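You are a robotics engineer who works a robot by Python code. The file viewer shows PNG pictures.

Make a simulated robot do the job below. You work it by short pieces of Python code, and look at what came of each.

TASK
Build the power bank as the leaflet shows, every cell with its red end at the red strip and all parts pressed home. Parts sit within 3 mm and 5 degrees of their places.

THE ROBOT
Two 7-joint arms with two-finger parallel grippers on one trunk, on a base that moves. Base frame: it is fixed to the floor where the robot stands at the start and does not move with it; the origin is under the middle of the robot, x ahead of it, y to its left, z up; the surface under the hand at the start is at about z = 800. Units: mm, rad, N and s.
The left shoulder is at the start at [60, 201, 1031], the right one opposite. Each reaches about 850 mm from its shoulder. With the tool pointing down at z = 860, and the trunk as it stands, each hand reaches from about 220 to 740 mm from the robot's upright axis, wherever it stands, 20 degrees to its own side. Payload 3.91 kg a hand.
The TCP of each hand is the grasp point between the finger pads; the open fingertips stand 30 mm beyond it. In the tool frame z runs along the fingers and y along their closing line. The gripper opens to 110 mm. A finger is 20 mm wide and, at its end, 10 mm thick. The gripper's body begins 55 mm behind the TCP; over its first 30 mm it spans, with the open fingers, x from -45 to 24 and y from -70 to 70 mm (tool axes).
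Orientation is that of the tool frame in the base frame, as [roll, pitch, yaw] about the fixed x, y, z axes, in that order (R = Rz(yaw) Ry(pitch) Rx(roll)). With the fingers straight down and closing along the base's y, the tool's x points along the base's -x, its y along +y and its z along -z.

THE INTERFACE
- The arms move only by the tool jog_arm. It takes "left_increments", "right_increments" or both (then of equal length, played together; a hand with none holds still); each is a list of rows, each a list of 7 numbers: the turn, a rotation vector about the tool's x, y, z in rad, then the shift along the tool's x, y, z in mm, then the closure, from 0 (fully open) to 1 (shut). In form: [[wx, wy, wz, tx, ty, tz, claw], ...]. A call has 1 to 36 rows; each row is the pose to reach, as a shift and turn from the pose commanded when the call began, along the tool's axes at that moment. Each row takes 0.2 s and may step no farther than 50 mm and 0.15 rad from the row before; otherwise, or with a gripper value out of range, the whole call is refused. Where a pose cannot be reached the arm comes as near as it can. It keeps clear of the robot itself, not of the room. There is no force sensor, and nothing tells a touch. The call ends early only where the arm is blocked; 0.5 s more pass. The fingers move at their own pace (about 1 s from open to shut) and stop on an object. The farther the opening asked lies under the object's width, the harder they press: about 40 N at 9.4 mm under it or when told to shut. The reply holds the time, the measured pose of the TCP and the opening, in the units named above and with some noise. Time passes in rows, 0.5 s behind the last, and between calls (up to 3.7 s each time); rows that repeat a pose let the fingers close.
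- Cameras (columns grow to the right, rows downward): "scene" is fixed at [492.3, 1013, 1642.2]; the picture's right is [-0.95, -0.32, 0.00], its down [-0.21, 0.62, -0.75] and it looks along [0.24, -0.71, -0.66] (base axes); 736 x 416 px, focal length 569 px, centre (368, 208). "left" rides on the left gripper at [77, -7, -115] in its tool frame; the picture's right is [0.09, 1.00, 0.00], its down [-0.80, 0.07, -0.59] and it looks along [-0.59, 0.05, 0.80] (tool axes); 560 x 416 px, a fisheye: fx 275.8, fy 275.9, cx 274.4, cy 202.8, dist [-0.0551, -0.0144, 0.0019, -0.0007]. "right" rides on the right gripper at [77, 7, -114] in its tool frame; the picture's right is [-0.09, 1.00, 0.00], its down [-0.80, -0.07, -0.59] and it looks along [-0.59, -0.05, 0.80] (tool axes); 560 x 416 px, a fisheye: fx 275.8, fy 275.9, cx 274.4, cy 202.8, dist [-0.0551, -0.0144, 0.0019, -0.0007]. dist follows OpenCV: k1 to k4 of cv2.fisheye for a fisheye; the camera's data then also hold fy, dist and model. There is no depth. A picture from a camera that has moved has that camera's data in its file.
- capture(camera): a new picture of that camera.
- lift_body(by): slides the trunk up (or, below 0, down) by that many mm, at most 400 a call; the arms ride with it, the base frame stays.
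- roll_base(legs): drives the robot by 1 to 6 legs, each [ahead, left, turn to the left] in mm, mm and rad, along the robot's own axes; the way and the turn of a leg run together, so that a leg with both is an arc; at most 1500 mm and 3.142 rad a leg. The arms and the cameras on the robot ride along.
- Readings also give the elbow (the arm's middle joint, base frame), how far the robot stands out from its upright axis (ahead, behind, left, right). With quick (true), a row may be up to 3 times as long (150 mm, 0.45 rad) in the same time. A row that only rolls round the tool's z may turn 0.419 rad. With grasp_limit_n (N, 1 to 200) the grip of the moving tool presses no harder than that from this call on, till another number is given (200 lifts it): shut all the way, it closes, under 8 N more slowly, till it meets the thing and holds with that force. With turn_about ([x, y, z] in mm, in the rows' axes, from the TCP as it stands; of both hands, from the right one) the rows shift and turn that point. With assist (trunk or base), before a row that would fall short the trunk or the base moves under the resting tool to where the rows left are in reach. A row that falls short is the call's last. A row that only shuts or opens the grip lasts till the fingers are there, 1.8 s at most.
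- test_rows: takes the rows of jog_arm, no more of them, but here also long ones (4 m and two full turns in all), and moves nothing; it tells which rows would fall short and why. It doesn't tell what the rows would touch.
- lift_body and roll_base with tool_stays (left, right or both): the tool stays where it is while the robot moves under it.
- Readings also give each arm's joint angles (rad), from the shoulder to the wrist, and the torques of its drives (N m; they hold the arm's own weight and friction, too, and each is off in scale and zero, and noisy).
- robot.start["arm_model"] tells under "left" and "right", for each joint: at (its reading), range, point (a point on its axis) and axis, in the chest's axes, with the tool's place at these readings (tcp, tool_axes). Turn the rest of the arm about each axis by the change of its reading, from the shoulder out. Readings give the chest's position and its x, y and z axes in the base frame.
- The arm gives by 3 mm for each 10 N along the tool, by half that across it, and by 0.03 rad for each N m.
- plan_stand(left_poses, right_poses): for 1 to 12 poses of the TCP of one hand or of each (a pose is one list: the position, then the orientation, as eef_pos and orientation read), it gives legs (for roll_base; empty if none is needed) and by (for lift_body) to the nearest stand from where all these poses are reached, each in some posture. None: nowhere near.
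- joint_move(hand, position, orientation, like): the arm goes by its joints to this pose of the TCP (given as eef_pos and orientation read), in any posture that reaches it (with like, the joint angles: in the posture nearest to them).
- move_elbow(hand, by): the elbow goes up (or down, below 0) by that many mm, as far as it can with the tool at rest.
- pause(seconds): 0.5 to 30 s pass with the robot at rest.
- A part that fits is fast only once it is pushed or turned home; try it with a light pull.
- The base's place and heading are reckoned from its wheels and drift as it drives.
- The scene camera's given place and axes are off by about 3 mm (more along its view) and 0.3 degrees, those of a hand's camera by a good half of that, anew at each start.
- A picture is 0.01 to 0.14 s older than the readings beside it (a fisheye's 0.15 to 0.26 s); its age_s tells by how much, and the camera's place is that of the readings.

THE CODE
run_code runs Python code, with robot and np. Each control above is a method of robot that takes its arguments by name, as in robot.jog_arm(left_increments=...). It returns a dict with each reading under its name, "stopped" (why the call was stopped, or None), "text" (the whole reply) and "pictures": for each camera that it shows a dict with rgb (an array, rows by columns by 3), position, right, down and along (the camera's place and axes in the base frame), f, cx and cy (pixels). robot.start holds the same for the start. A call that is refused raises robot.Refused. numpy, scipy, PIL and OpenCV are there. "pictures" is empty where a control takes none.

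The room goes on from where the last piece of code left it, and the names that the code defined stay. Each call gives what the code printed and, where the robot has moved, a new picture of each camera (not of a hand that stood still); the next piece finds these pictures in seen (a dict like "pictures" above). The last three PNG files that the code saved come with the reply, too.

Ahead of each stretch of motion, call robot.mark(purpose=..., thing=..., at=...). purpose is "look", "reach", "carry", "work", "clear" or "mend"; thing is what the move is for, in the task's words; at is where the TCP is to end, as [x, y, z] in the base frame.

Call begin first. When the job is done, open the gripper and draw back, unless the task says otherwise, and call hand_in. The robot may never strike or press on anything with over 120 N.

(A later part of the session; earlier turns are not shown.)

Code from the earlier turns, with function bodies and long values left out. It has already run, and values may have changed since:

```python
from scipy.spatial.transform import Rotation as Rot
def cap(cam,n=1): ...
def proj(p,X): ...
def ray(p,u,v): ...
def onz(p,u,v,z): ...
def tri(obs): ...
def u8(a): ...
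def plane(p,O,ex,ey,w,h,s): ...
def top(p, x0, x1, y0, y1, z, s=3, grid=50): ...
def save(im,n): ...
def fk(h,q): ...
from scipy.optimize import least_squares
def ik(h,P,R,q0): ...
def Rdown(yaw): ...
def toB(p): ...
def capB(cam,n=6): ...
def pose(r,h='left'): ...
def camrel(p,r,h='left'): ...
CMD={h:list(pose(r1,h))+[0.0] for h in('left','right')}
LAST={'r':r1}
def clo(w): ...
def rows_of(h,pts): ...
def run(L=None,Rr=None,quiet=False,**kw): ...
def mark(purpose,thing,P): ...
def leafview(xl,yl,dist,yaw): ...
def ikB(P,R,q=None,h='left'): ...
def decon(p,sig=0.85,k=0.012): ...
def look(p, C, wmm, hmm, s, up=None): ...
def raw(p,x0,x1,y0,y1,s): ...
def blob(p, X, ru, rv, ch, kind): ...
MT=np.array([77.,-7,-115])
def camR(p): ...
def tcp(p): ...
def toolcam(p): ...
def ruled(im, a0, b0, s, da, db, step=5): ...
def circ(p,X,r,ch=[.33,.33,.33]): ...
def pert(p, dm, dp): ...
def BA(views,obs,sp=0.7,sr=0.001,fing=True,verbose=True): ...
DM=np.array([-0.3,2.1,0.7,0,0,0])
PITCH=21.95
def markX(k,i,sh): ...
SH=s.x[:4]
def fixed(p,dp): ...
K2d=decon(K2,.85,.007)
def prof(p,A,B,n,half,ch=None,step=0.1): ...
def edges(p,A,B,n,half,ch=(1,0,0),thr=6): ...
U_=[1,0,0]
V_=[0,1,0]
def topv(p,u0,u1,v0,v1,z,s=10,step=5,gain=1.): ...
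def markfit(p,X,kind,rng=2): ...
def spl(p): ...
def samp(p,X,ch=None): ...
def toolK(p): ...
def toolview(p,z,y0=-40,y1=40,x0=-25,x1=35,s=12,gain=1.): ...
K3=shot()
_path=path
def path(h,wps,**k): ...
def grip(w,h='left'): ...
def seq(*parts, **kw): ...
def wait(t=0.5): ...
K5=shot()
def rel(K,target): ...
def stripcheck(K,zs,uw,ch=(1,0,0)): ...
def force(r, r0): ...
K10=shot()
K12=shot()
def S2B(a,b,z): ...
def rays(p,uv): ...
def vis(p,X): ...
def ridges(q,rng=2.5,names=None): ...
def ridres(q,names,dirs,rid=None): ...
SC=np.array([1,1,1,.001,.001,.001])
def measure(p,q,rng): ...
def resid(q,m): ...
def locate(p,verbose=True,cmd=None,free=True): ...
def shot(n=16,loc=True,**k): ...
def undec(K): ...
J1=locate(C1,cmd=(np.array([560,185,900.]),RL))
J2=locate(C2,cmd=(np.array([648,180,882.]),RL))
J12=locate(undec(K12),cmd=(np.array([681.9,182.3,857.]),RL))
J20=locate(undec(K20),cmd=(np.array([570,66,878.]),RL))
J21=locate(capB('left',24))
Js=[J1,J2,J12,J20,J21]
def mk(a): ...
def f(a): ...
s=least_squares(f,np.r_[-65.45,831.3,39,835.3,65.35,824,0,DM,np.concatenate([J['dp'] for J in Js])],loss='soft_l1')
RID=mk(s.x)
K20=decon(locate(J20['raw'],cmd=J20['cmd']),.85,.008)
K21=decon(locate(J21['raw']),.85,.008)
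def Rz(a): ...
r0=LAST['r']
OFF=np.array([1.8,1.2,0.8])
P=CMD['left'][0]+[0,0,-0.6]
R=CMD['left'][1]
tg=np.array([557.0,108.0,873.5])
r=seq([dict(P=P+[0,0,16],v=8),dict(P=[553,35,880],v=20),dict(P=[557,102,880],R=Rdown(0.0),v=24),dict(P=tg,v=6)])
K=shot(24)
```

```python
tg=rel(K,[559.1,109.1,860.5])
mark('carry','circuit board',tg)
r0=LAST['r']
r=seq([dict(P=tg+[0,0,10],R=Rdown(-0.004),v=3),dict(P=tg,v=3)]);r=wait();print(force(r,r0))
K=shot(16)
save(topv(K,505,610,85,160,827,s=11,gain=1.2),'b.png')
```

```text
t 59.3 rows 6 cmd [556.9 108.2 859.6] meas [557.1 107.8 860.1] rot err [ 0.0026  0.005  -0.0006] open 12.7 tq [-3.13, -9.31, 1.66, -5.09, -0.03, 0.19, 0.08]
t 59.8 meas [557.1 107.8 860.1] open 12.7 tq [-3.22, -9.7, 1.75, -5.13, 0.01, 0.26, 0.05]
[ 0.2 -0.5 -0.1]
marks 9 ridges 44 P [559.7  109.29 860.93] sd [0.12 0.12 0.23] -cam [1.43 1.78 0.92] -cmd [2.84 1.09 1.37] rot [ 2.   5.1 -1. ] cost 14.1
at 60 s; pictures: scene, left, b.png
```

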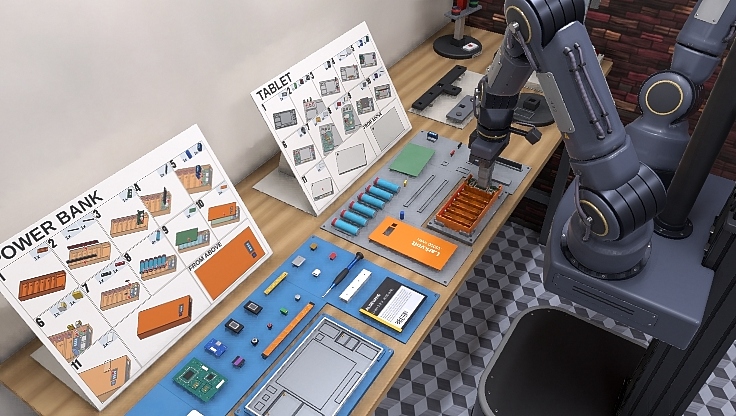

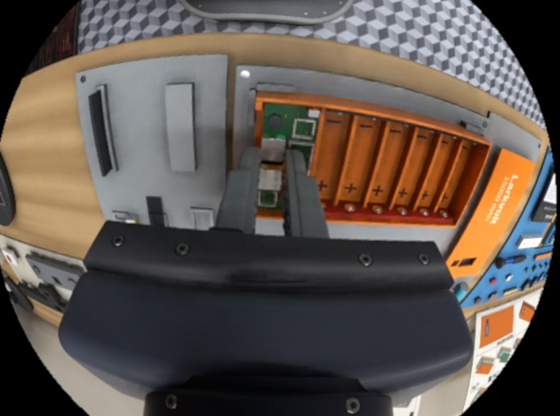

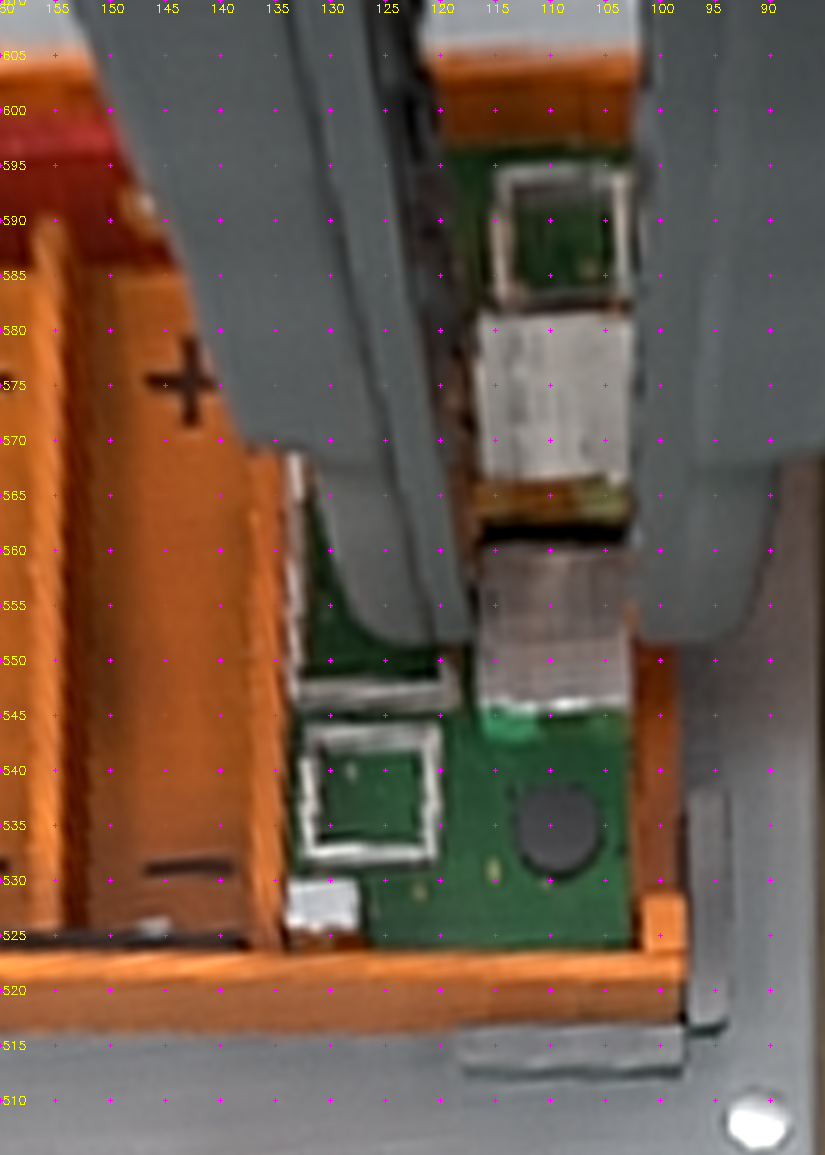

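```python
tg=rel(K,[559.2,109.2,853.3]);B=tg+[0,0,-9]
mark('work','circuit board',B)
r=seq([dict(P=tg,v=3),dict(P=B,v=3)]);r=wait();print(force(r,r0))
K=shot(16)
save(topv(K,505,610,85,160,820,s=11,gain=1.2),'b.png')
```

```text
t 61.3 rows 7 cmd [556.4 108.1 842.9] meas [555.8 106.7 853.6] rot err [-0.0016 -0.002  -0.0026] open 12.7 tq [-1.71, -1.22, 0.1, -1.16, 0.2, -0.14, 0.1]
t 61.8 meas [555.8 106.7 853.6] open 12.7 tq [-1.42, -2.34, 0.4, -1.08, 0.25, -0.05, 0.07]
[ 1.1  1.7 24.1]
marks 6 ridges 37 P [559.25 108.94 852.57] sd [0.13 0.14 0.25] -cam [ 2.92  0.8  -0.28] -cmd [2.89 0.83 9.64] rot [ 0.7 -3.3 -0.1] cost 13.3
at 62 s; pictures: scene, left, b.png
```

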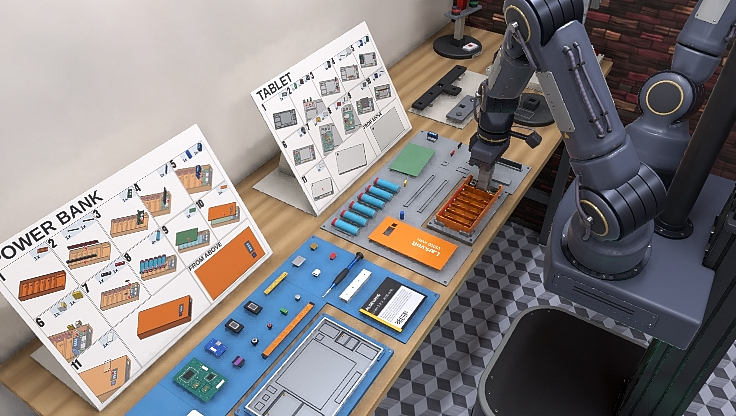

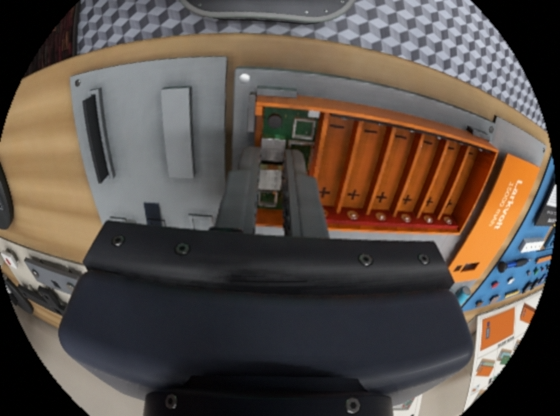

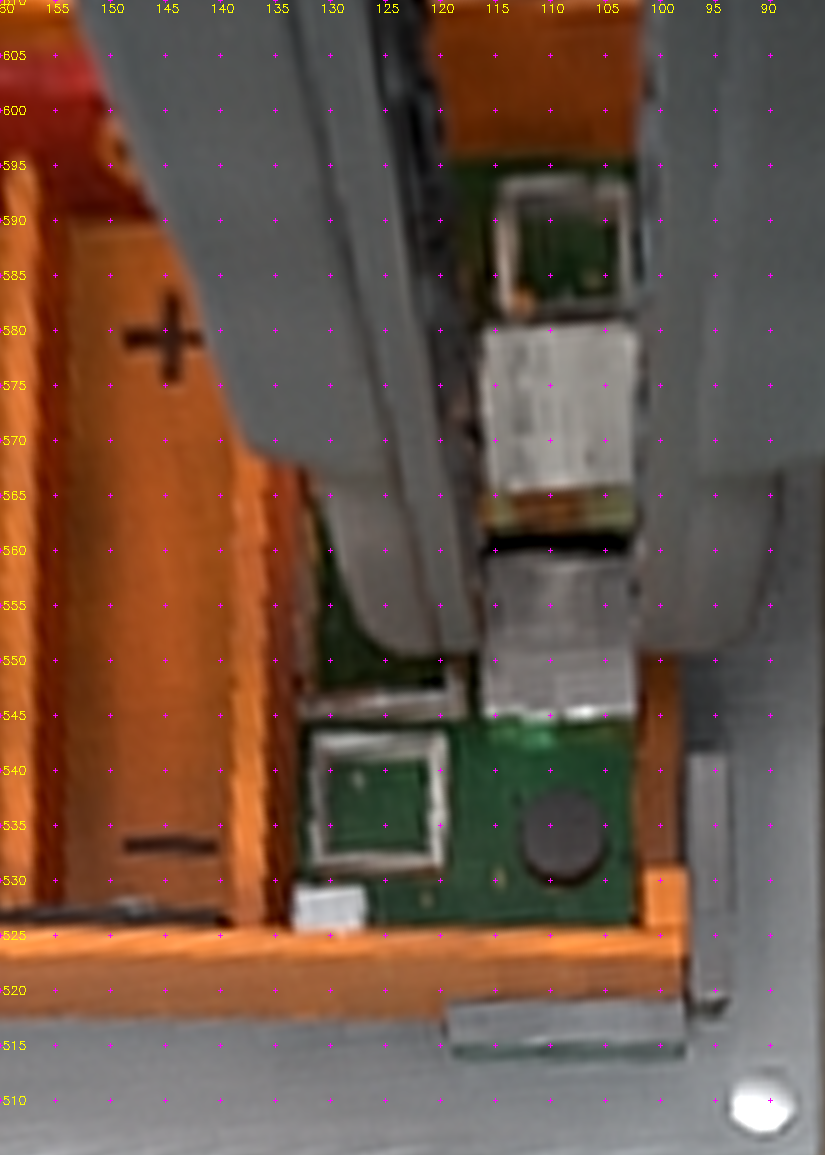

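```python
B=tg+[0,0,2.2]
mark('work','circuit board',B)
r=seq([dict(P=B,v=4)]);r=wait();print(force(r,r0))
K=shot(16)
save(topv(K,505,610,85,160,820,s=11,gain=1.2),'b.png')
```

```text
t 63.1 rows 5 cmd [556.4 108.1 854.1] meas [555.9 106.8 854.8] rot err [ 0.0006 -0.     -0.0016] open 12.7 tq [-4.06, -9.18, 2.22, -4.69, 0.26, 0.59, 0.09]
t 63.6 meas [555.9 106.7 854.8] open 12.7 tq [-3.68, -9.48, 2.47, -4.57, 0.35, 0.44, 0.05]
[ 2.8  0.1 -1.7]
marks 7 ridges 37 P [559.32 108.96 852.6 ] sd [0.12 0.14 0.25] -cam [ 2.64  1.41 -1.28] -cmd [ 2.96  0.85 -1.53] rot [ 1.4 -1.1 -0.5] cost 13.3
at 64 s; pictures: scene, b.png
```

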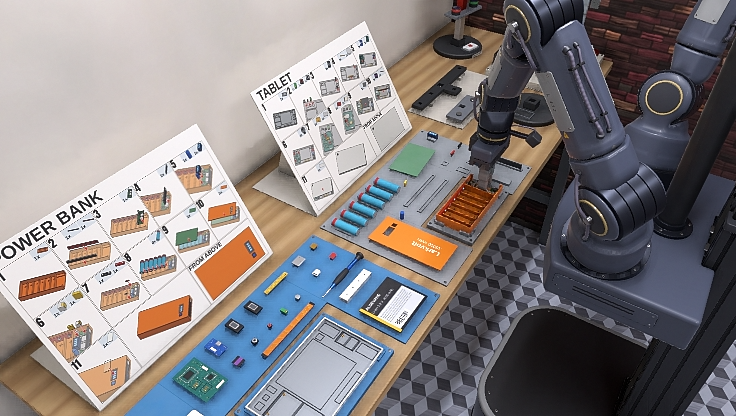

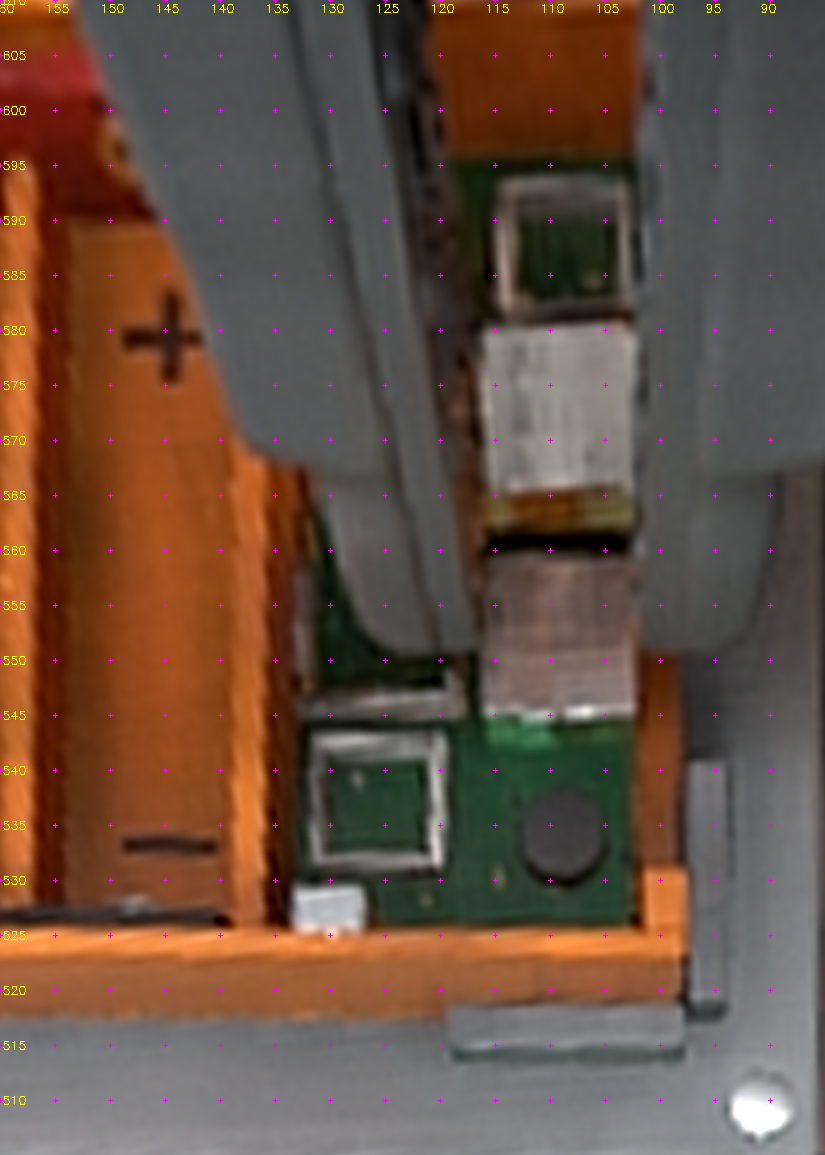

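```python
P=CMD['left'][0]+[0,0,-2.2];R=CMD['left'][1]
mark('clear','circuit board',P+[0,0,22])
r=run([(P,R,1.0),(P,R,clo(21))]);
r=seq([dict(P=P+[0,0,14],v=8),dict(P=P+[0,-3,25],v=10,c=clo(60))]);wait()
K30=shot(32)
save(topv(K30,505,610,85,160,822.5,s=13,gain=1.2),'a.png')
R2=decon(capB('right',40),1.3,.01)
save(ruled(plane(R2,[500,-18,835],[1,0,0],[0,0,-1],100,40,10)*1.0,500,835,10,1,-1),'b.png')
save(ruled(plane(dict(K30,rgb=K30['rgb']*2),[500,-15,835],[1,0,0],[0,0,-1],100,40,12),500,835,12,1,-1),'c.png')
```

```text
t 64.5 rows 2 cmd [556.4 108.1 851.9] meas [554.7 107.2 855.1] rot err [ 0.0006  0.001  -0.0016] open 20.8 tq [-3.05, -9.12, 1.88, -5.46, 0.09, 0.28, 0.02]
t 66.1 rows 5 cmd [556.4 105.1 876.9] meas [555.1 104.5 876.9] rot err [ 0.0036  0.003  -0.0006] open 59.5 tq [-3.33, -8.81, 1.81, -5.87, 0.03, 0.11, 0.11]
t 66.6 meas [555.2 104.4 876.8] open 59.5 tq [-3.18, -9.17, 1.86, -5.53, 0.05, 0.19, 0.07]
marks 5 ridges 47 P [559.13 106.16 877.27] sd [0.13 0.14 0.25] -cam [ 1.68  0.82 -0.07] -cmd [2.77 1.05 0.34] rot [ 3.4  2.1 -0.9] cost 9.0
at 67 s; pictures: scene, left, a.png, b.png, c.png
```

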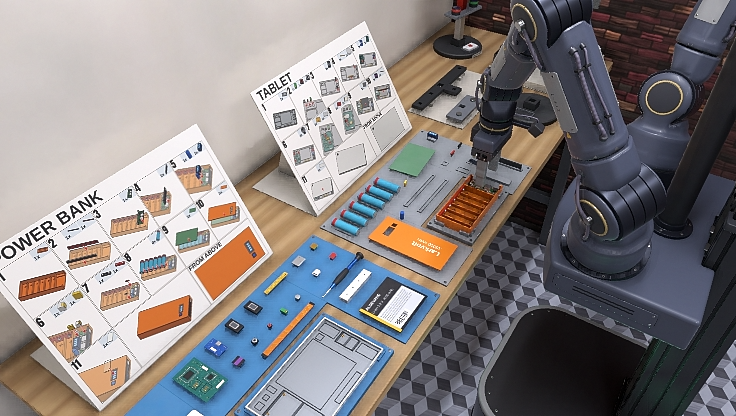

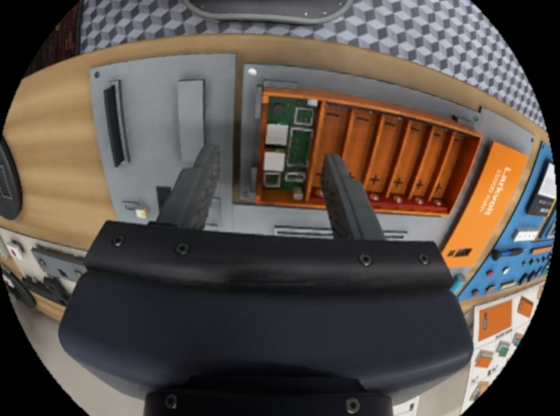

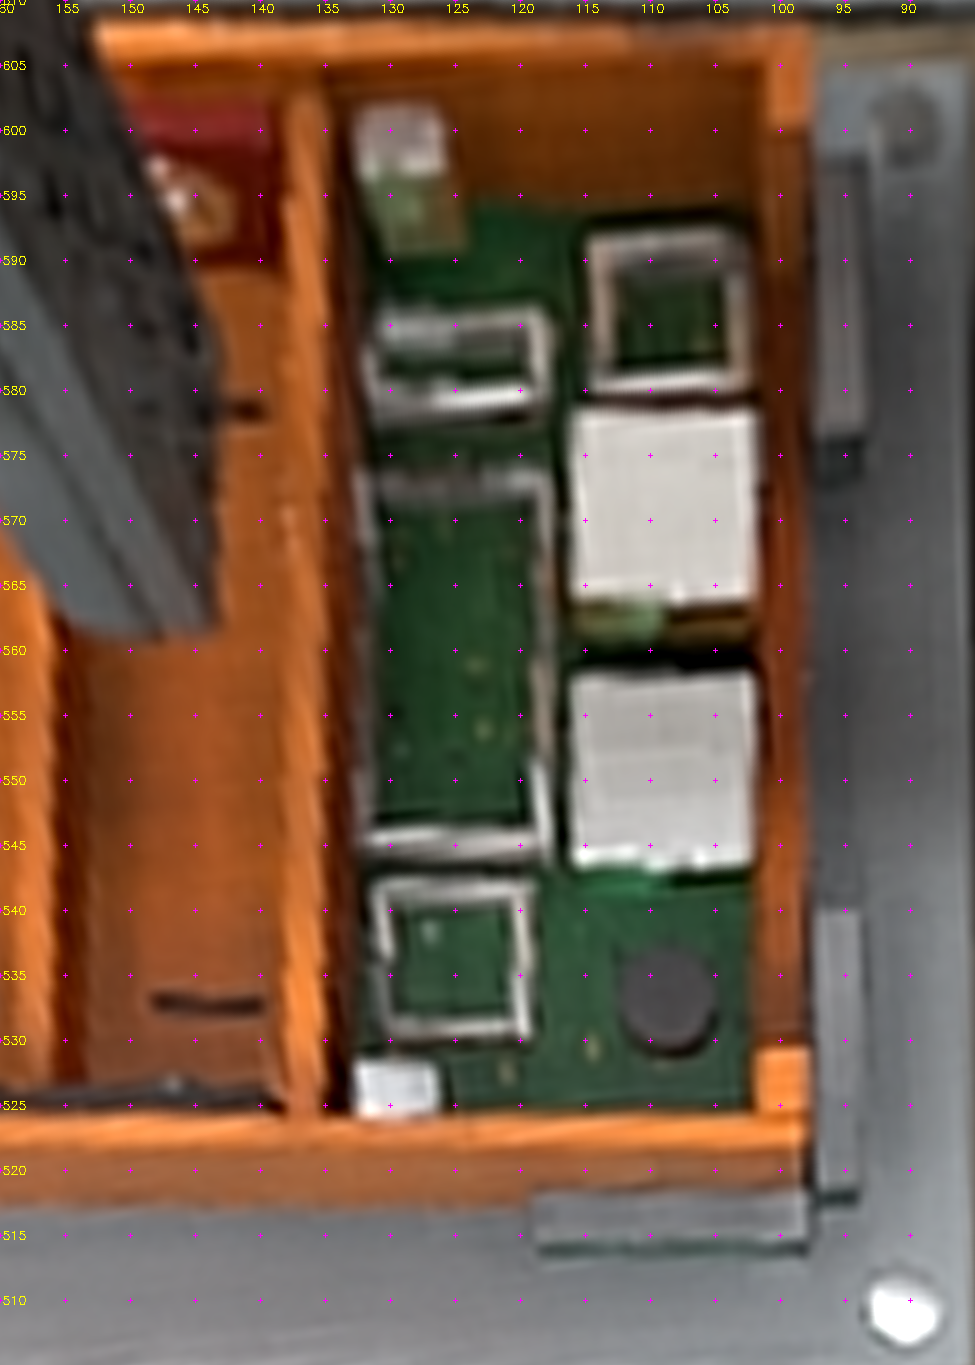

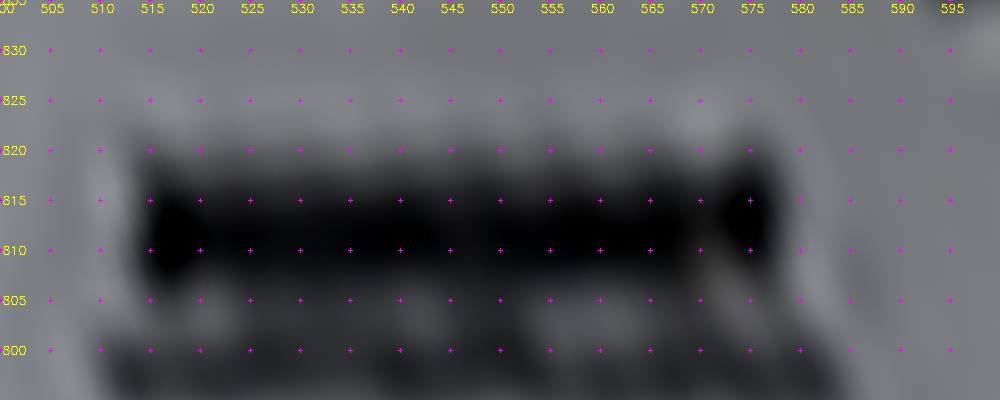

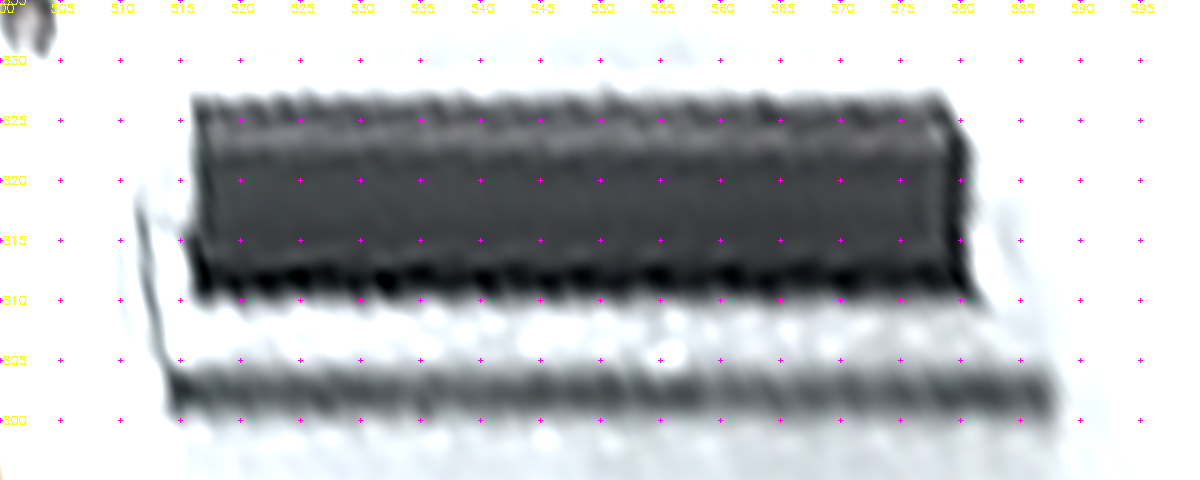

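```python
OFF=np.array([2.4,1.2,0.7])
tg=np.array([548.7,-17.5,861])-OFF
mark('reach','end plate',tg)
r=seq([dict(P=[547,-14,876],R=Rdown(0.0),c=clo(15),v=32),dict(P=tg,v=7)]);wait()
K31=shot(32)
save(np.hstack([topv(K30,505,595,-35,0,822.5,s=12,gain=1.6),topv(K31,505,595,-35,0,822.5,s=12,gain=1.9),topv(K21,505,595,-35,0,822.5,s=12,gain=1.9)]),'a.png')
g=(.33,.33,.33)
for K in(K30,K31,K21,K20):
    print([edges(K,[u-5,-17,822.5],[u+5,-17,822.5],V_,6,g,8) for u in(525,570)],edges(K,[516,-17.7,822.5],[516,-16.3,822.5],U_,5,g,8),edges(K,[580,-17.7,822.5],[580,-16.3,822.5],U_,5,g,8))
```

```text
t 68.5 rows 8 cmd [546.3 -18.7 860.3] meas [545.7 -18.9 861.4] rot err [ 0.0004 -0.001  -0.0006] open 17.8 tq [-3.51, -12.19, 1.84, -5.71, -0.01, 0.09, 0.09]
t 69.0 meas [546.1 -18.8 861.9] open 20.8 tq [-3.19, -11.63, 2.07, -6.08, 0.06, 0.18, 0.07]
marks 0 ridges 23 P [548.8  -17.41 861.71] sd [0.31 0.68 0.6 ] -cam [ 2.38  0.32 -0.31] -cmd [2.5  1.29 1.41] rot [ 2.2 -1.4 -2. ] cost 0.9
[[(-19.7, 14), (-18.1, -78), (-16.5, 22), (-15.1, -28)], [(-19.8, 14), (-18.1, -73), (-16.3, 19), (-15.0, -20)]] [(515.3, 18), (516.6, -113), (517.9, 25), (519.0, -15), (519.9, 9)] [(579.4, -19), (581.2, 83), (583.1, -13)]
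[[(-22.7, -13), (-20.4, -16), (-19.6, 24), (-18.6, -47), (-17.7, 14), (-16.8, -15), (-15.8, 65), (-14.7, -9), (-13.3, -11)], [(-22.7, -12), (-19.7, 43), (-18.7, -56), (-17.5, 9), (-16.0, 30), (-13.1, 18)]] [(511.7, 14), (512.8, -76), (513.8, 20)] [(579.4, -17), (581.1, 73)]
[[(-19.7, -24), (-18.6, -29), (-16.0, -15), (-15.0, 15), (-13.9, -21), (-12.8, 57), (-11.3, 9)], [(-19.0, -13)]] [(511.7, 9), (512.6, -28), (514.7, -31), (516.4, 25)] []
[[(-17.3, 10), (-14.1, -17)], [(-16.6, 9), (-14.8, -9)]] [(511.8, 13), (515.4, -23)] [(580.5, 14)]
at 69 s; pictures: scene, left, a.png
```

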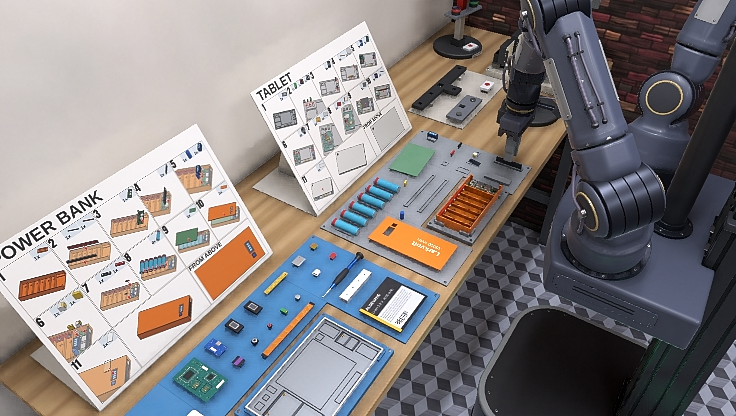

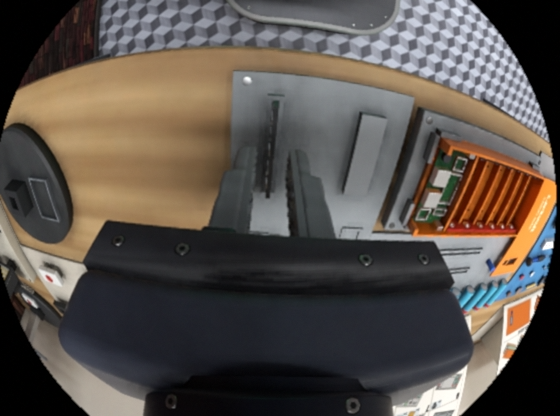

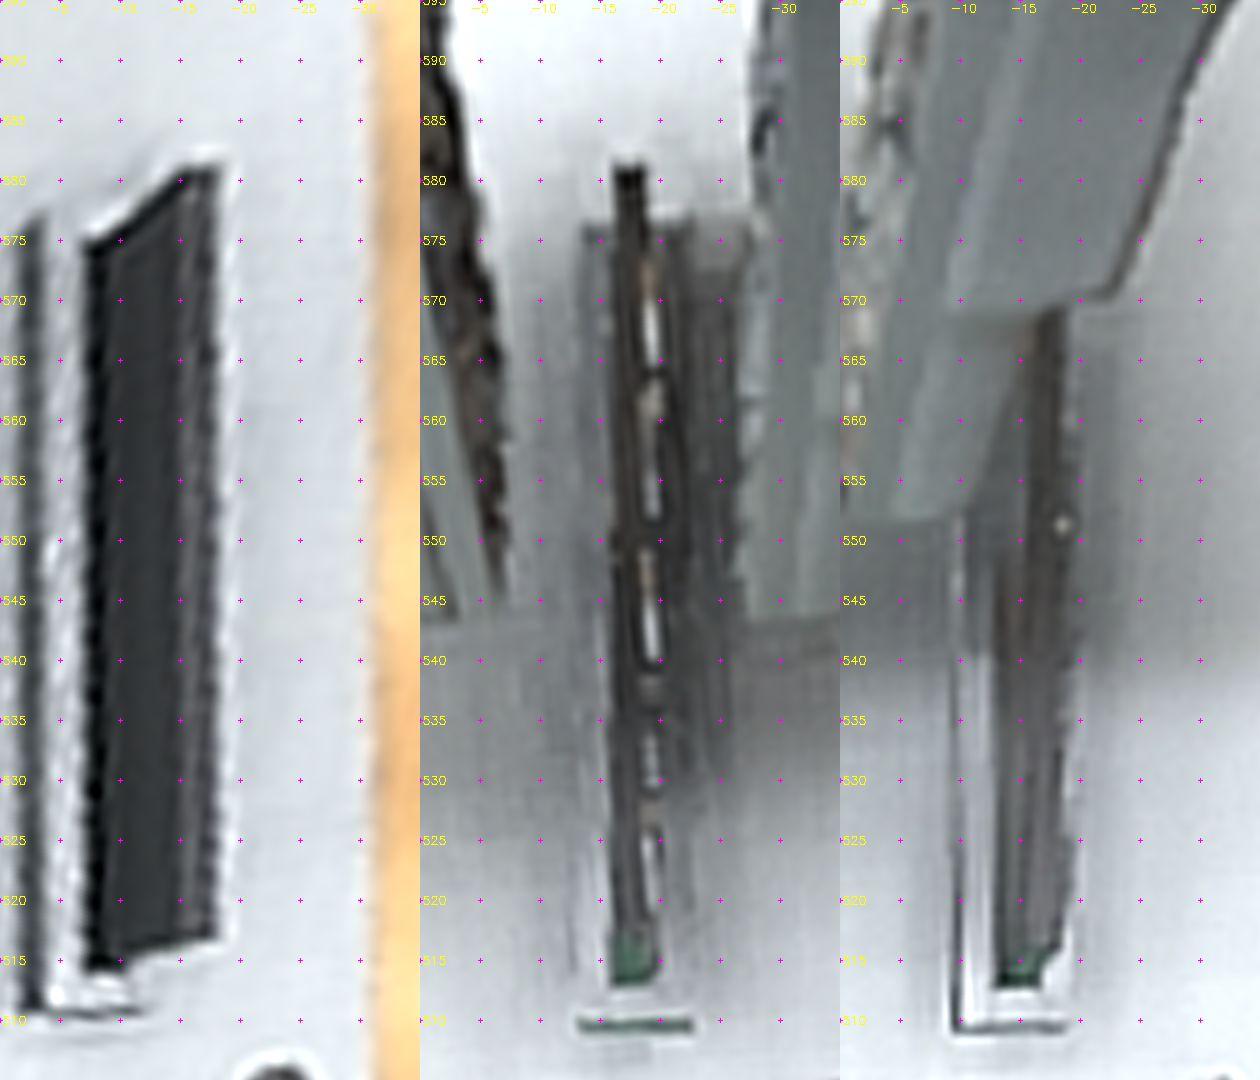

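```python
def path(h,wps,**k):
    pts=_path(h,wps,**k);c=CMD[h][2];targets=[q['c'] for q in wps if 'c' in q];out=[];prev=c
    for P,R,ci in pts:
        # one order per change of the opening, given when that stretch begins
        if targets and abs(ci-prev)>1e-9 and (abs(prev-c)<1e-9 or (ci-c)*(prev-c)<0): c=targets.pop(0)
        prev=ci;out.append((P,R,c))
    out[-1]=(out[-1][0],out[-1][1],pts[-1][2]);return out
print([round(110*(1-x[2]),1) for x in path('left',[dict(P=[500,0,900]),dict(P=[500,100,900],c=clo(60)),dict(P=[500,100,800]),dict(P=[500,0,800],c=clo(20))])])
P=rel(K31,[549.2,-17.25,845.8])
mark('reach','end plate',P)
r=seq([dict(P=P,v=5)],0,grasp_limit_n=40)
tg=np.array([558.7,99.8,878.5])-[2.6,1.1,0.6]
mark('carry','end plate',tg)
r=seq([dict(P=P+[0,0,14],v=8),dict(P=[548,2,884],v=22),dict(P=tg+[0,-4,6],R=Rdown(-0.002),v=28),dict(P=tg,v=5)]);wait()
K=shot(32)
save(toolview(K,24,y0=-20,y1=25,x0=-45,x1=50,s=12,gain=1.3),'a.png')
save(topv(K,510,605,85,120,835.5,s=12,gain=1.3),'b.png')
```

```text
[15.0, 15.0, 60.0, 60.0, 60.0, 60.0, 20.0, 20.0, 20.0, 20.0]
t 70.9 rows 6 cmd [546.7 -18.5 844.4] meas [545.8 -17.7 845.6] rot err [ 0.0026  0.001  -0.0006] open 2.1 tq [-3.42, -12.34, 2.11, -5.78, 0.04, 0.2, 0.07]
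t 73.4 rows 10 cmd [556.1  98.7 877.9] meas [555.7  97.7 878.8] rot err [ 0.0026  0.001  -0.0006] open 1.9 tq [-2.84, -8.91, 1.78, -5.89, 0.04, 0.26, 0.03]
t 73.9 meas [555.8  97.7 878.7] open 1.9 tq [-3.24, -9.3, 1.92, -5.7, 0.06, 0.19, 0.08]
marks 7 ridges 49 P [559.31 100.15 878.51] sd [0.13 0.13 0.24] -cam [ 2.48  0.07 -0.25] -cmd [3.21 1.45 0.61] rot [ 3.1  0.7 -0.7] cost 8.9
at 74 s; pictures: scene, left, a.png, b.png
```

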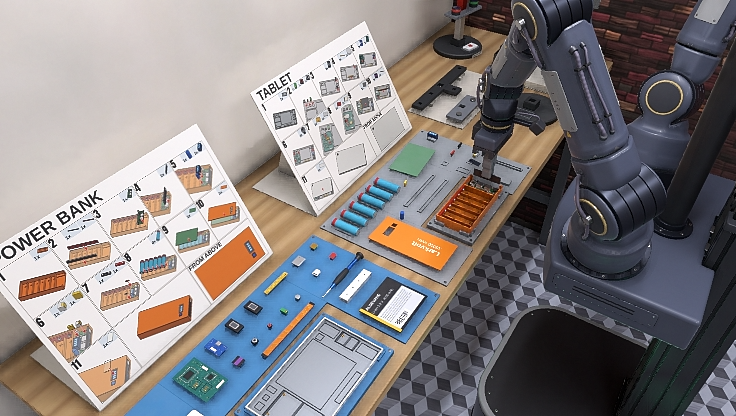

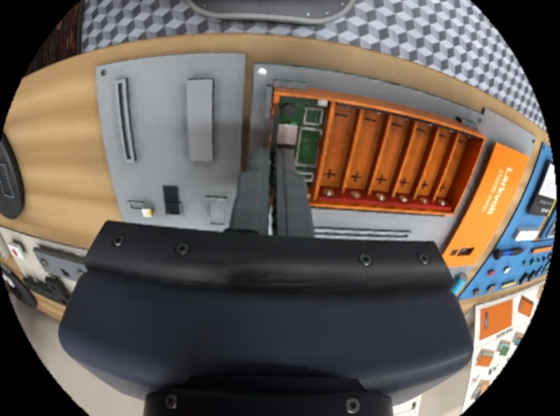

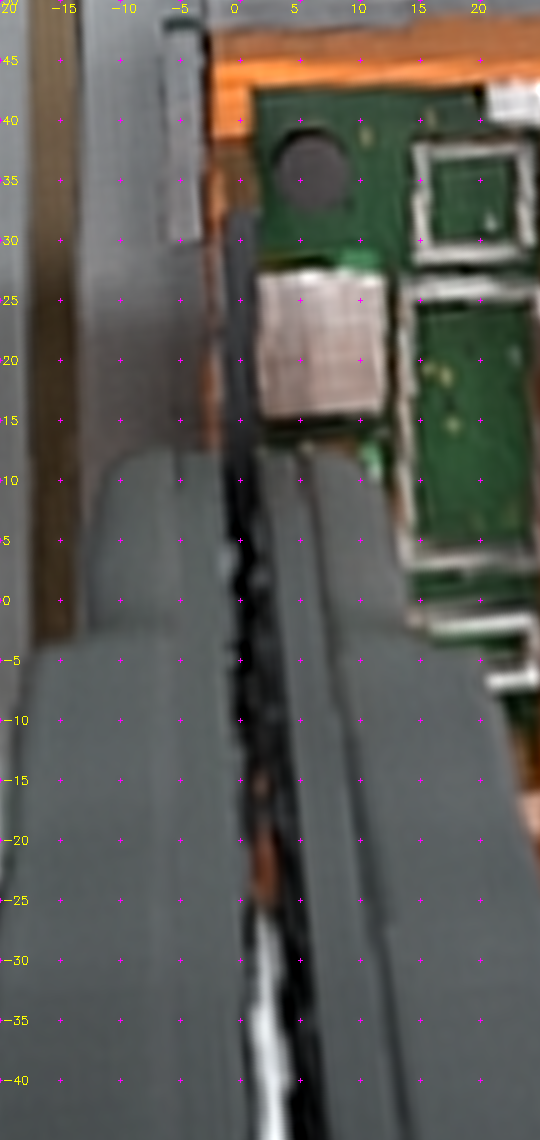

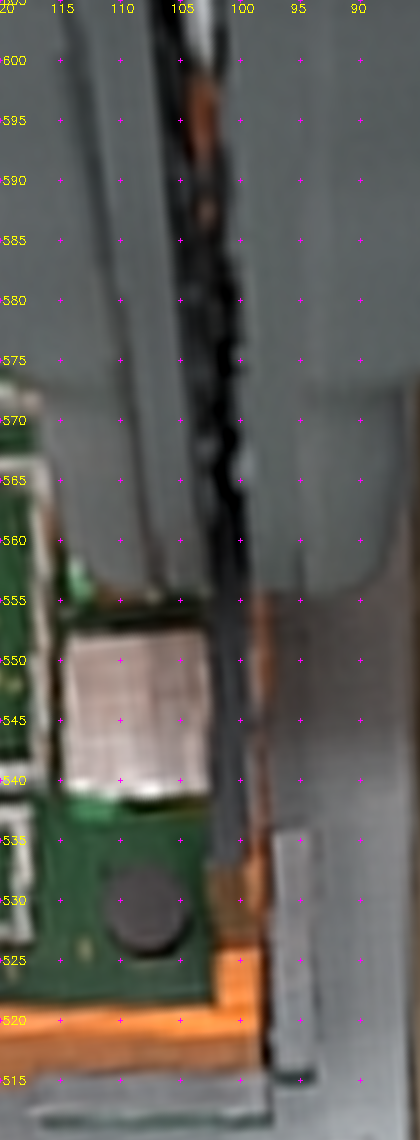

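```python
K32=K
for nm,KK in(('K32',K32),('K30',K30),('K20',K20),('K21',K21),('K1',decon(J1,.85,.008))):
    print(nm,'near post',edges(KK,[526,99.2,835.5],[526,101,835.5],U_,4,thr=15),'far post',edges(KK,[591.5,99.2,835.5],[591.5,101,835.5],U_,3,thr=15),'v',edges(KK,[522,100,835.5],[525,100,835.5],V_,4,thr=15))
T=toolK(K32)
print(edges(T,[32,-1,24],[32,1,24],U_,3,(1,0,-1),3),edges(T,[32,-1,41],[32,1,41],U_,3,(1,0,0),8),edges(T,[16,0,24],[28,0,24],V_,3,(1,0,0),8))
sx,I=prof(K32,[529,99.6,835.5],[529,101.4,835.5],U_,6,step=.5);print(np.c_[sx+529,I].round(0)[:,1:].astype(int).tolist())
```

```text
K32 near post [(522.5, -19), (525.8, -113), (527.7, -18)] far post [] v [(96.3, 23), (97.3, -86), (98.3, 147), (102.1, -119)]
K30 near post [(522.3, -20), (524.9, 21), (525.8, -150), (527.0, 21)] far post [(591.2, 41)] v [(97.2, -33), (98.1, 111), (101.9, -152)]
K20 near post [(524.6, 25), (525.8, -151), (526.8, 39)] far post [(589.8, 25), (591.5, 41)] v [(98.2, 78), (101.6, -145), (102.9, 24)]
K21 near post [(525.8, -73), (527.2, 15)] far post [(591.2, 58)] v [(98.2, 96), (101.6, -93), (103.0, 15)]
K1 near post [(524.9, -19), (526.2, -22)] far post [(589.5, 15), (592.2, 29)] v [(96.8, 22), (101.1, -69)]
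[(32.6, 25)] [(32.2, 17), (34.1, 113)] [(-2.4, 26), (-1.4, -53), (-0.4, 11), (0.4, -16), (1.5, 84)]
[[181, 103, 52], [182, 105, 55], [178, 103, 54], [175, 101, 54], [177, 107, 64], [160, 98, 61], [106, 56, 27], [84, 44, 21], [86, 55, 34], [84, 58, 39], [76, 55, 35], [77, 56, 37], [77, 55, 36], [78, 54, 35], [79, 54, 35], [77, 52, 34], [78, 53, 34], [79, 54, 36], [79, 57, 40], [77, 58, 46], [68, 55, 48], [61, 53, 50], [58, 53, 52], [57, 52, 53], [55, 52, 52]]
at 74 s; pictures: none, as the robot has not moved
```

```python
tg=rel(K32,[558.55,99.95,874.0])
mark('carry','end plate',tg)
r0=LAST['r']
r=seq([dict(P=tg+[0,0,3.5],v=1.2),dict(P=tg,v=1.8)]);r=wait();print(force(r,r0))
K=shot(24)
save(topv(K,510,560,85,120,835.5,s=18,gain=1.3),'b.png')
```

```text
t 75.2 rows 5 cmd [555.3  98.5 873.4] meas [555.4  97.7 875.3] rot err [ 0.0026 -0.001   0.0014] open 1.9 tq [-3.67, -9.11, 1.97, -4.48, 0.19, 0.29, 0.11]
t 75.7 meas [555.4  97.7 875.2] open 1.9 tq [-3.52, -9.15, 2.09, -4.61, 0.27, 0.41, 0.08]
[ 2.  -0.1  0.2]
marks 7 ridges 49 P [558.46  99.82 874.08] sd [0.13 0.14 0.25] -cam [2.7  0.79 1.29] -cmd [3.12 1.32 0.69] rot [ 4.2 -3.4 -0.2] cost 10.1
at 76 s; pictures: scene, left, b.png
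```

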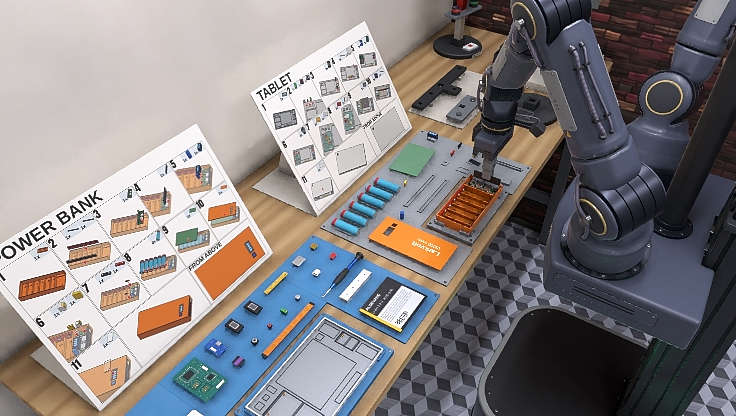

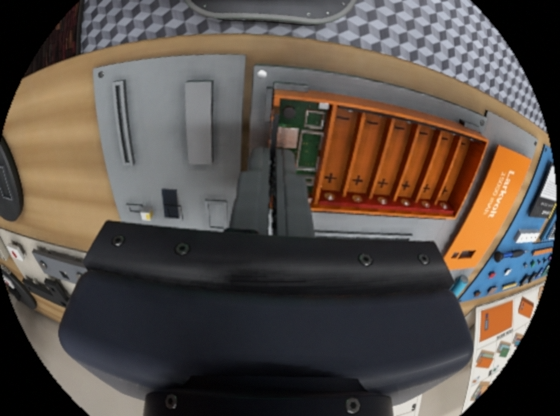

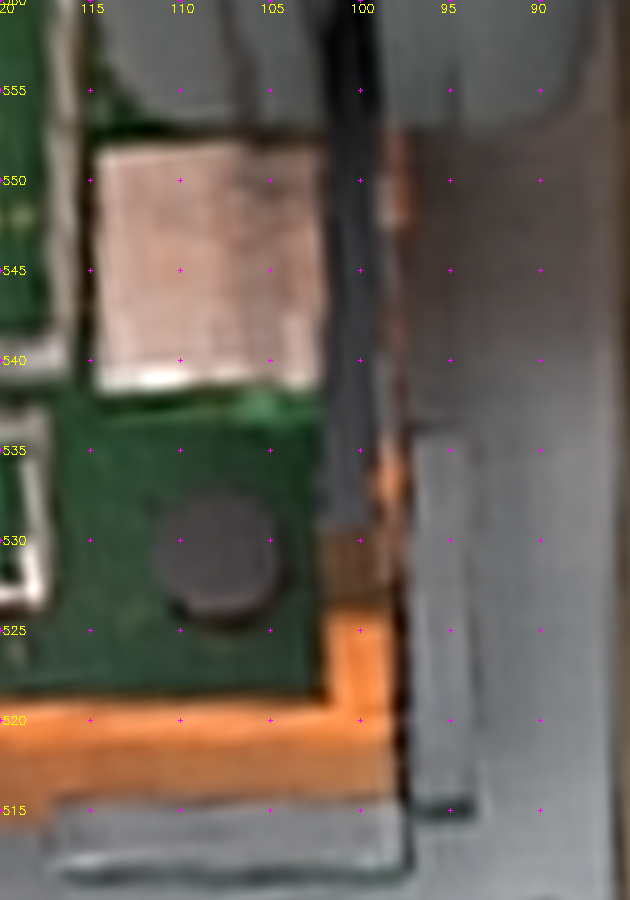

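```python
tg=rel(K,[558.75,99.85,860.0])
mark('carry','end plate',tg)
r=seq([dict(P=tg+[0,0,11],v=2),dict(P=tg,v=3)]);r=wait();print(force(r,r0))
K=shot(24)
save(topv(K,510,560,85,120,835.5,s=18,gain=1.3),'b.png')
```

```text
t 77.4 rows 7 cmd [555.6  98.5 859.3] meas [555.7  97.9 860.6] rot err [ 0.0016 -0.003   0.0004] open 1.9 tq [-3.51, -9.19, 1.73, -3.5, 0.24, 0.6, 0.09]
t 77.9 meas [555.8  98.  860.5] open 1.9 tq [-3.47, -8.9, 2.0, -3.81, 0.32, 0.58, 0.08]
[ 3.  -0.6  0.9]
marks 6 ridges 42 P [558.53 100.56 859.92] sd [0.12 0.13 0.23] -cam [ 2.81  1.15 -0.05] -cmd [2.91 2.03 0.61] rot [ 2.7 -3.5 -0. ] cost 10.6
at 78 s; pictures: scene, left, b.png
```

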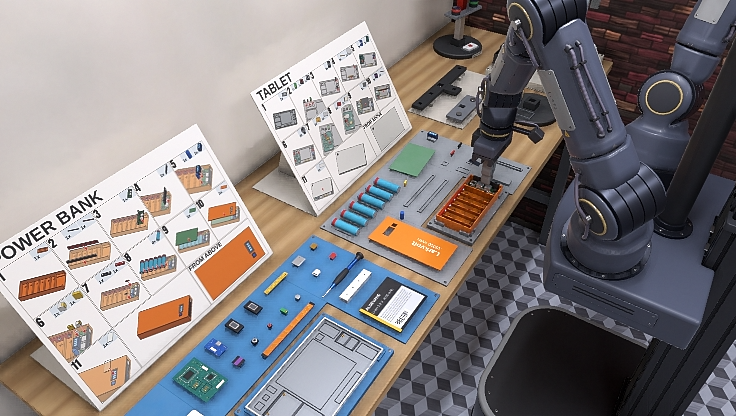

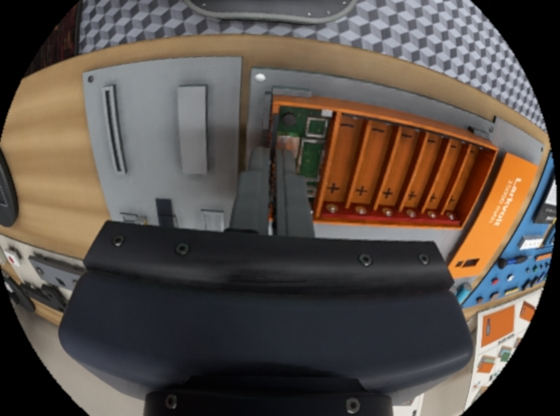

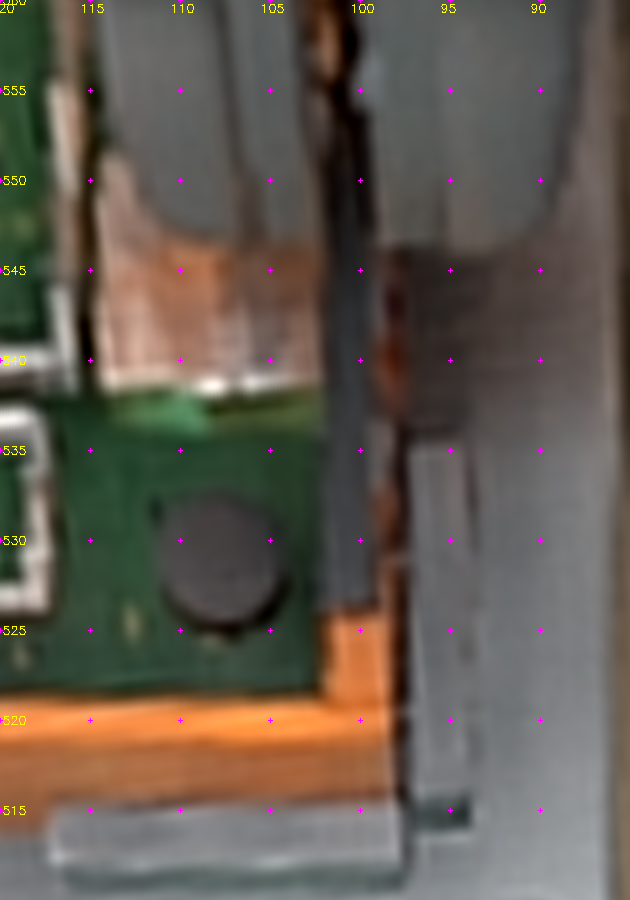

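```python
A=rel(K,[558.75,100.05,859.6]);B=A+[0,0,-9]
mark('work','end plate',B)
r=seq([dict(P=A,v=1),dict(P=B,v=3)]);r=wait();print(force(r,r0))
Ka=shot(16)
lift=Ka['P'][2]-0.7+1.8
r=seq([dict(P=[B[0],B[1],lift],v=4)]);r=wait();print(force(r,r0))
Kb=shot(16)
save(np.hstack([topv(x,510,560,85,120,835.5,s=18,gain=1.3) for x in(Ka,Kb)]),'b.png')
```

```text
t 79.1 rows 5 cmd [555.8  98.  850. ] meas [555.5  98.7 858.7] rot err [ 0.0056 -0.002  -0.0016] open 1.9 tq [-1.28, -2.07, 0.89, -0.85, 0.4, -0.33, 0.05]
t 79.6 meas [555.5  98.6 858.7] open 1.9 tq [-1.57, -2.15, 0.79, -1.02, 0.4, -0.2, 0.08]
[ 1.6  2.7 24.5]
marks 0 ridges 27 P [555.9   99.74 858.47] sd [0.9  0.16 0.31] -cam [0.   1.84 0.35] -cmd [0.06 1.72 8.49] rot [ 2.5 -2.8 -2.6] cost 2.1
t 80.8 rows 4 cmd [555.8  98.  859.6] meas [555.5  97.9 860.8] rot err [ 0.0016 -0.004  -0.0016] open 1.9 tq [-3.67, -9.86, 2.25, -3.68, 0.38, 0.64, 0.1]
t 81.3 meas [555.5  97.9 860.9] open 1.9 tq [-3.63, -9.32, 2.32, -4.06, 0.47, 0.8, 0.06]
[ 4.3 -1.  -2.2]
marks 6 ridges 42 P [559.07  99.82 858.98] sd [0.16 0.15 0.44] -cam [ 3.36  1.69 -0.8 ] -cmd [ 3.22  1.8  -0.6 ] rot [ 4.4 -4.8 -1. ] cost 16.6
at 81 s; pictures: scene, b.png
```

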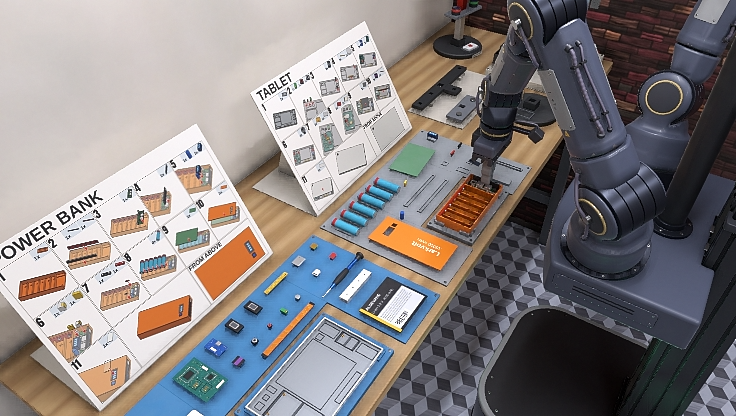

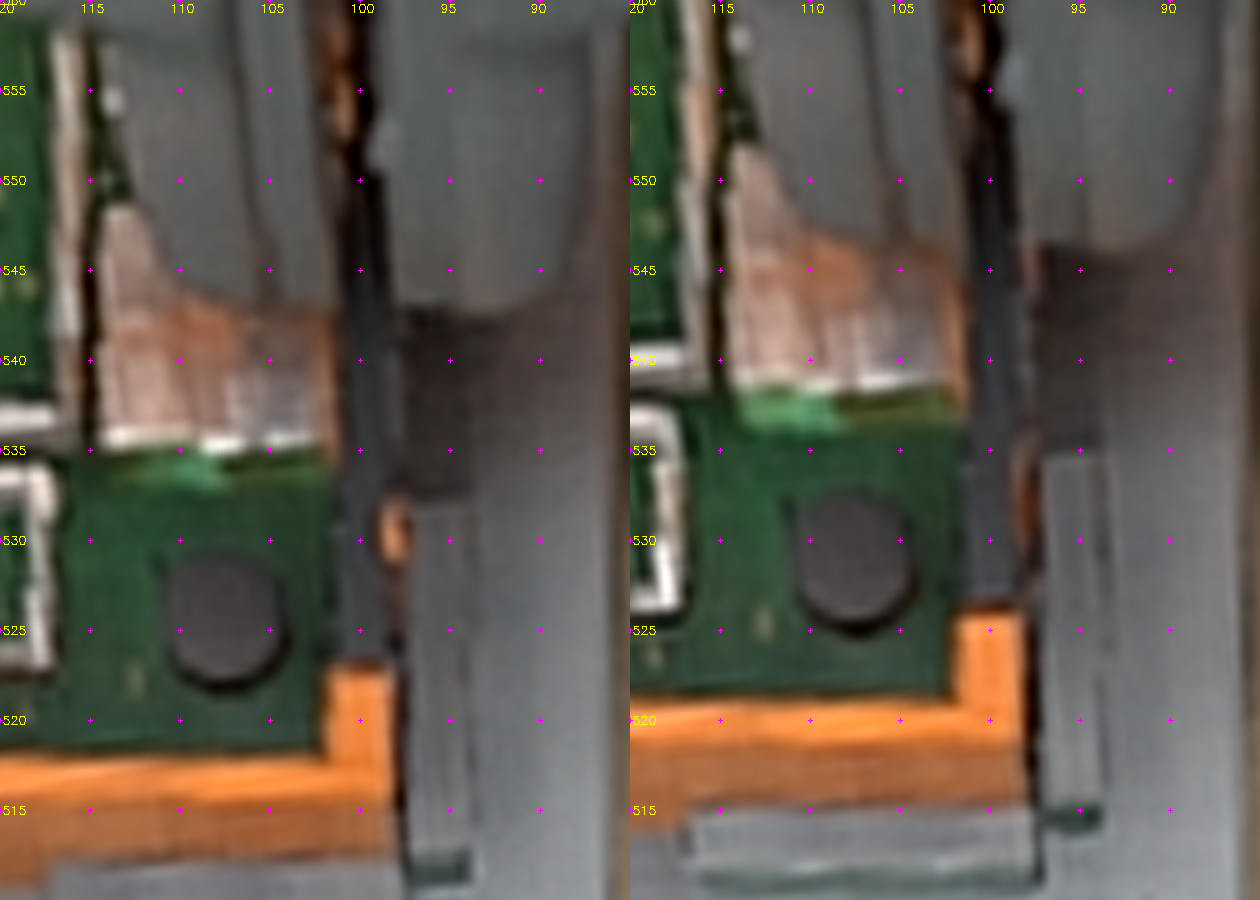

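```python
def locate(p,verbose=True,cmd=None,off=None):
    cmd=CMD['left'] if cmd is None else cmd
    P0=tcp(p)[0];d0=cmd[0]+(OFF if off is None else off)-P0
    if abs(d0[2])>3.5: d0[2]=0
    x=np.r_[d0*[.85,.85,.7],0,0,0];x0=x.copy()
    for rng in(2.8,1.3):
        m=measure(p,fixed(p,x*SC),rng)
        f=lambda a:np.concatenate([(a[:3]-x0[:3])/.9,a[3:]/1.]+resid(pert(p,DM,a*SC),m))
        s=least_squares(f,x,loss='soft_l1');x=s.x
    K=fixed(p,x*SC);sd=np.sqrt(np.diag(np.linalg.inv(s.jac.T@s.jac)))[:3]
    K['m']=m;K['raw']=p;K['cmd']=(cmd[0].copy(),cmd[1].copy());K['dp']=x
    if verbose: print('marks',len(m[0]),'ridges',len(m[1]),'P',np.round(K['P'],2),'sd',np.round(sd,2),'-cam',np.round(x[:3],2),'-cmd',np.round(K['P']-cmd[0],2),'rot',np.round(Rot.from_matrix(K['R']@cmd[1].T).as_rotvec()*1000,1),'cost',round(s.cost,1))
    return K
OFF=np.array([2.8,1.4,0.7])
Ka2=locate(Ka['raw'],cmd=Ka['cmd'])
D1=decon(J1,.85,.008);K5x=K5
save(np.hstack([topv(x,650,700,270,320,821,s=10) for x in(D1,K5,K10)]),'a.png')
print([x['position'] for x in(D1,K5,K10)])
save(np.hstack([topv(x,660,760,170,200,816.5,s=10) for x in(D1,K2d,K3,K12)]),'b.png')
print([x['position'] for x in(D1,K2d,K3,K12)])
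```

```text
marks 6 ridges 41 P [559.11  99.86 858.42] sd [0.14 0.14 0.25] -cam [3.2  1.97 0.3 ] -cmd [3.26 1.84 8.44] rot [ 2.3 -3.1 -1.4] cost 12.0
[array([ 555.8321545 ,  263.40600626, 1015.83533866]), array([520.24807209, 276.97396063, 995.82239947]), array([514.42516049, 277.38810491, 973.47272635])]
[array([ 555.8321545 ,  263.40600626, 1015.83533866]), array([643.29863426, 256.88082055, 996.66957819]), array([643.97186577, 260.69766739, 963.07251832]), array([678.27160456, 259.85704194, 970.69461763])]
at 81 s; pictures: a.png, b.png
```

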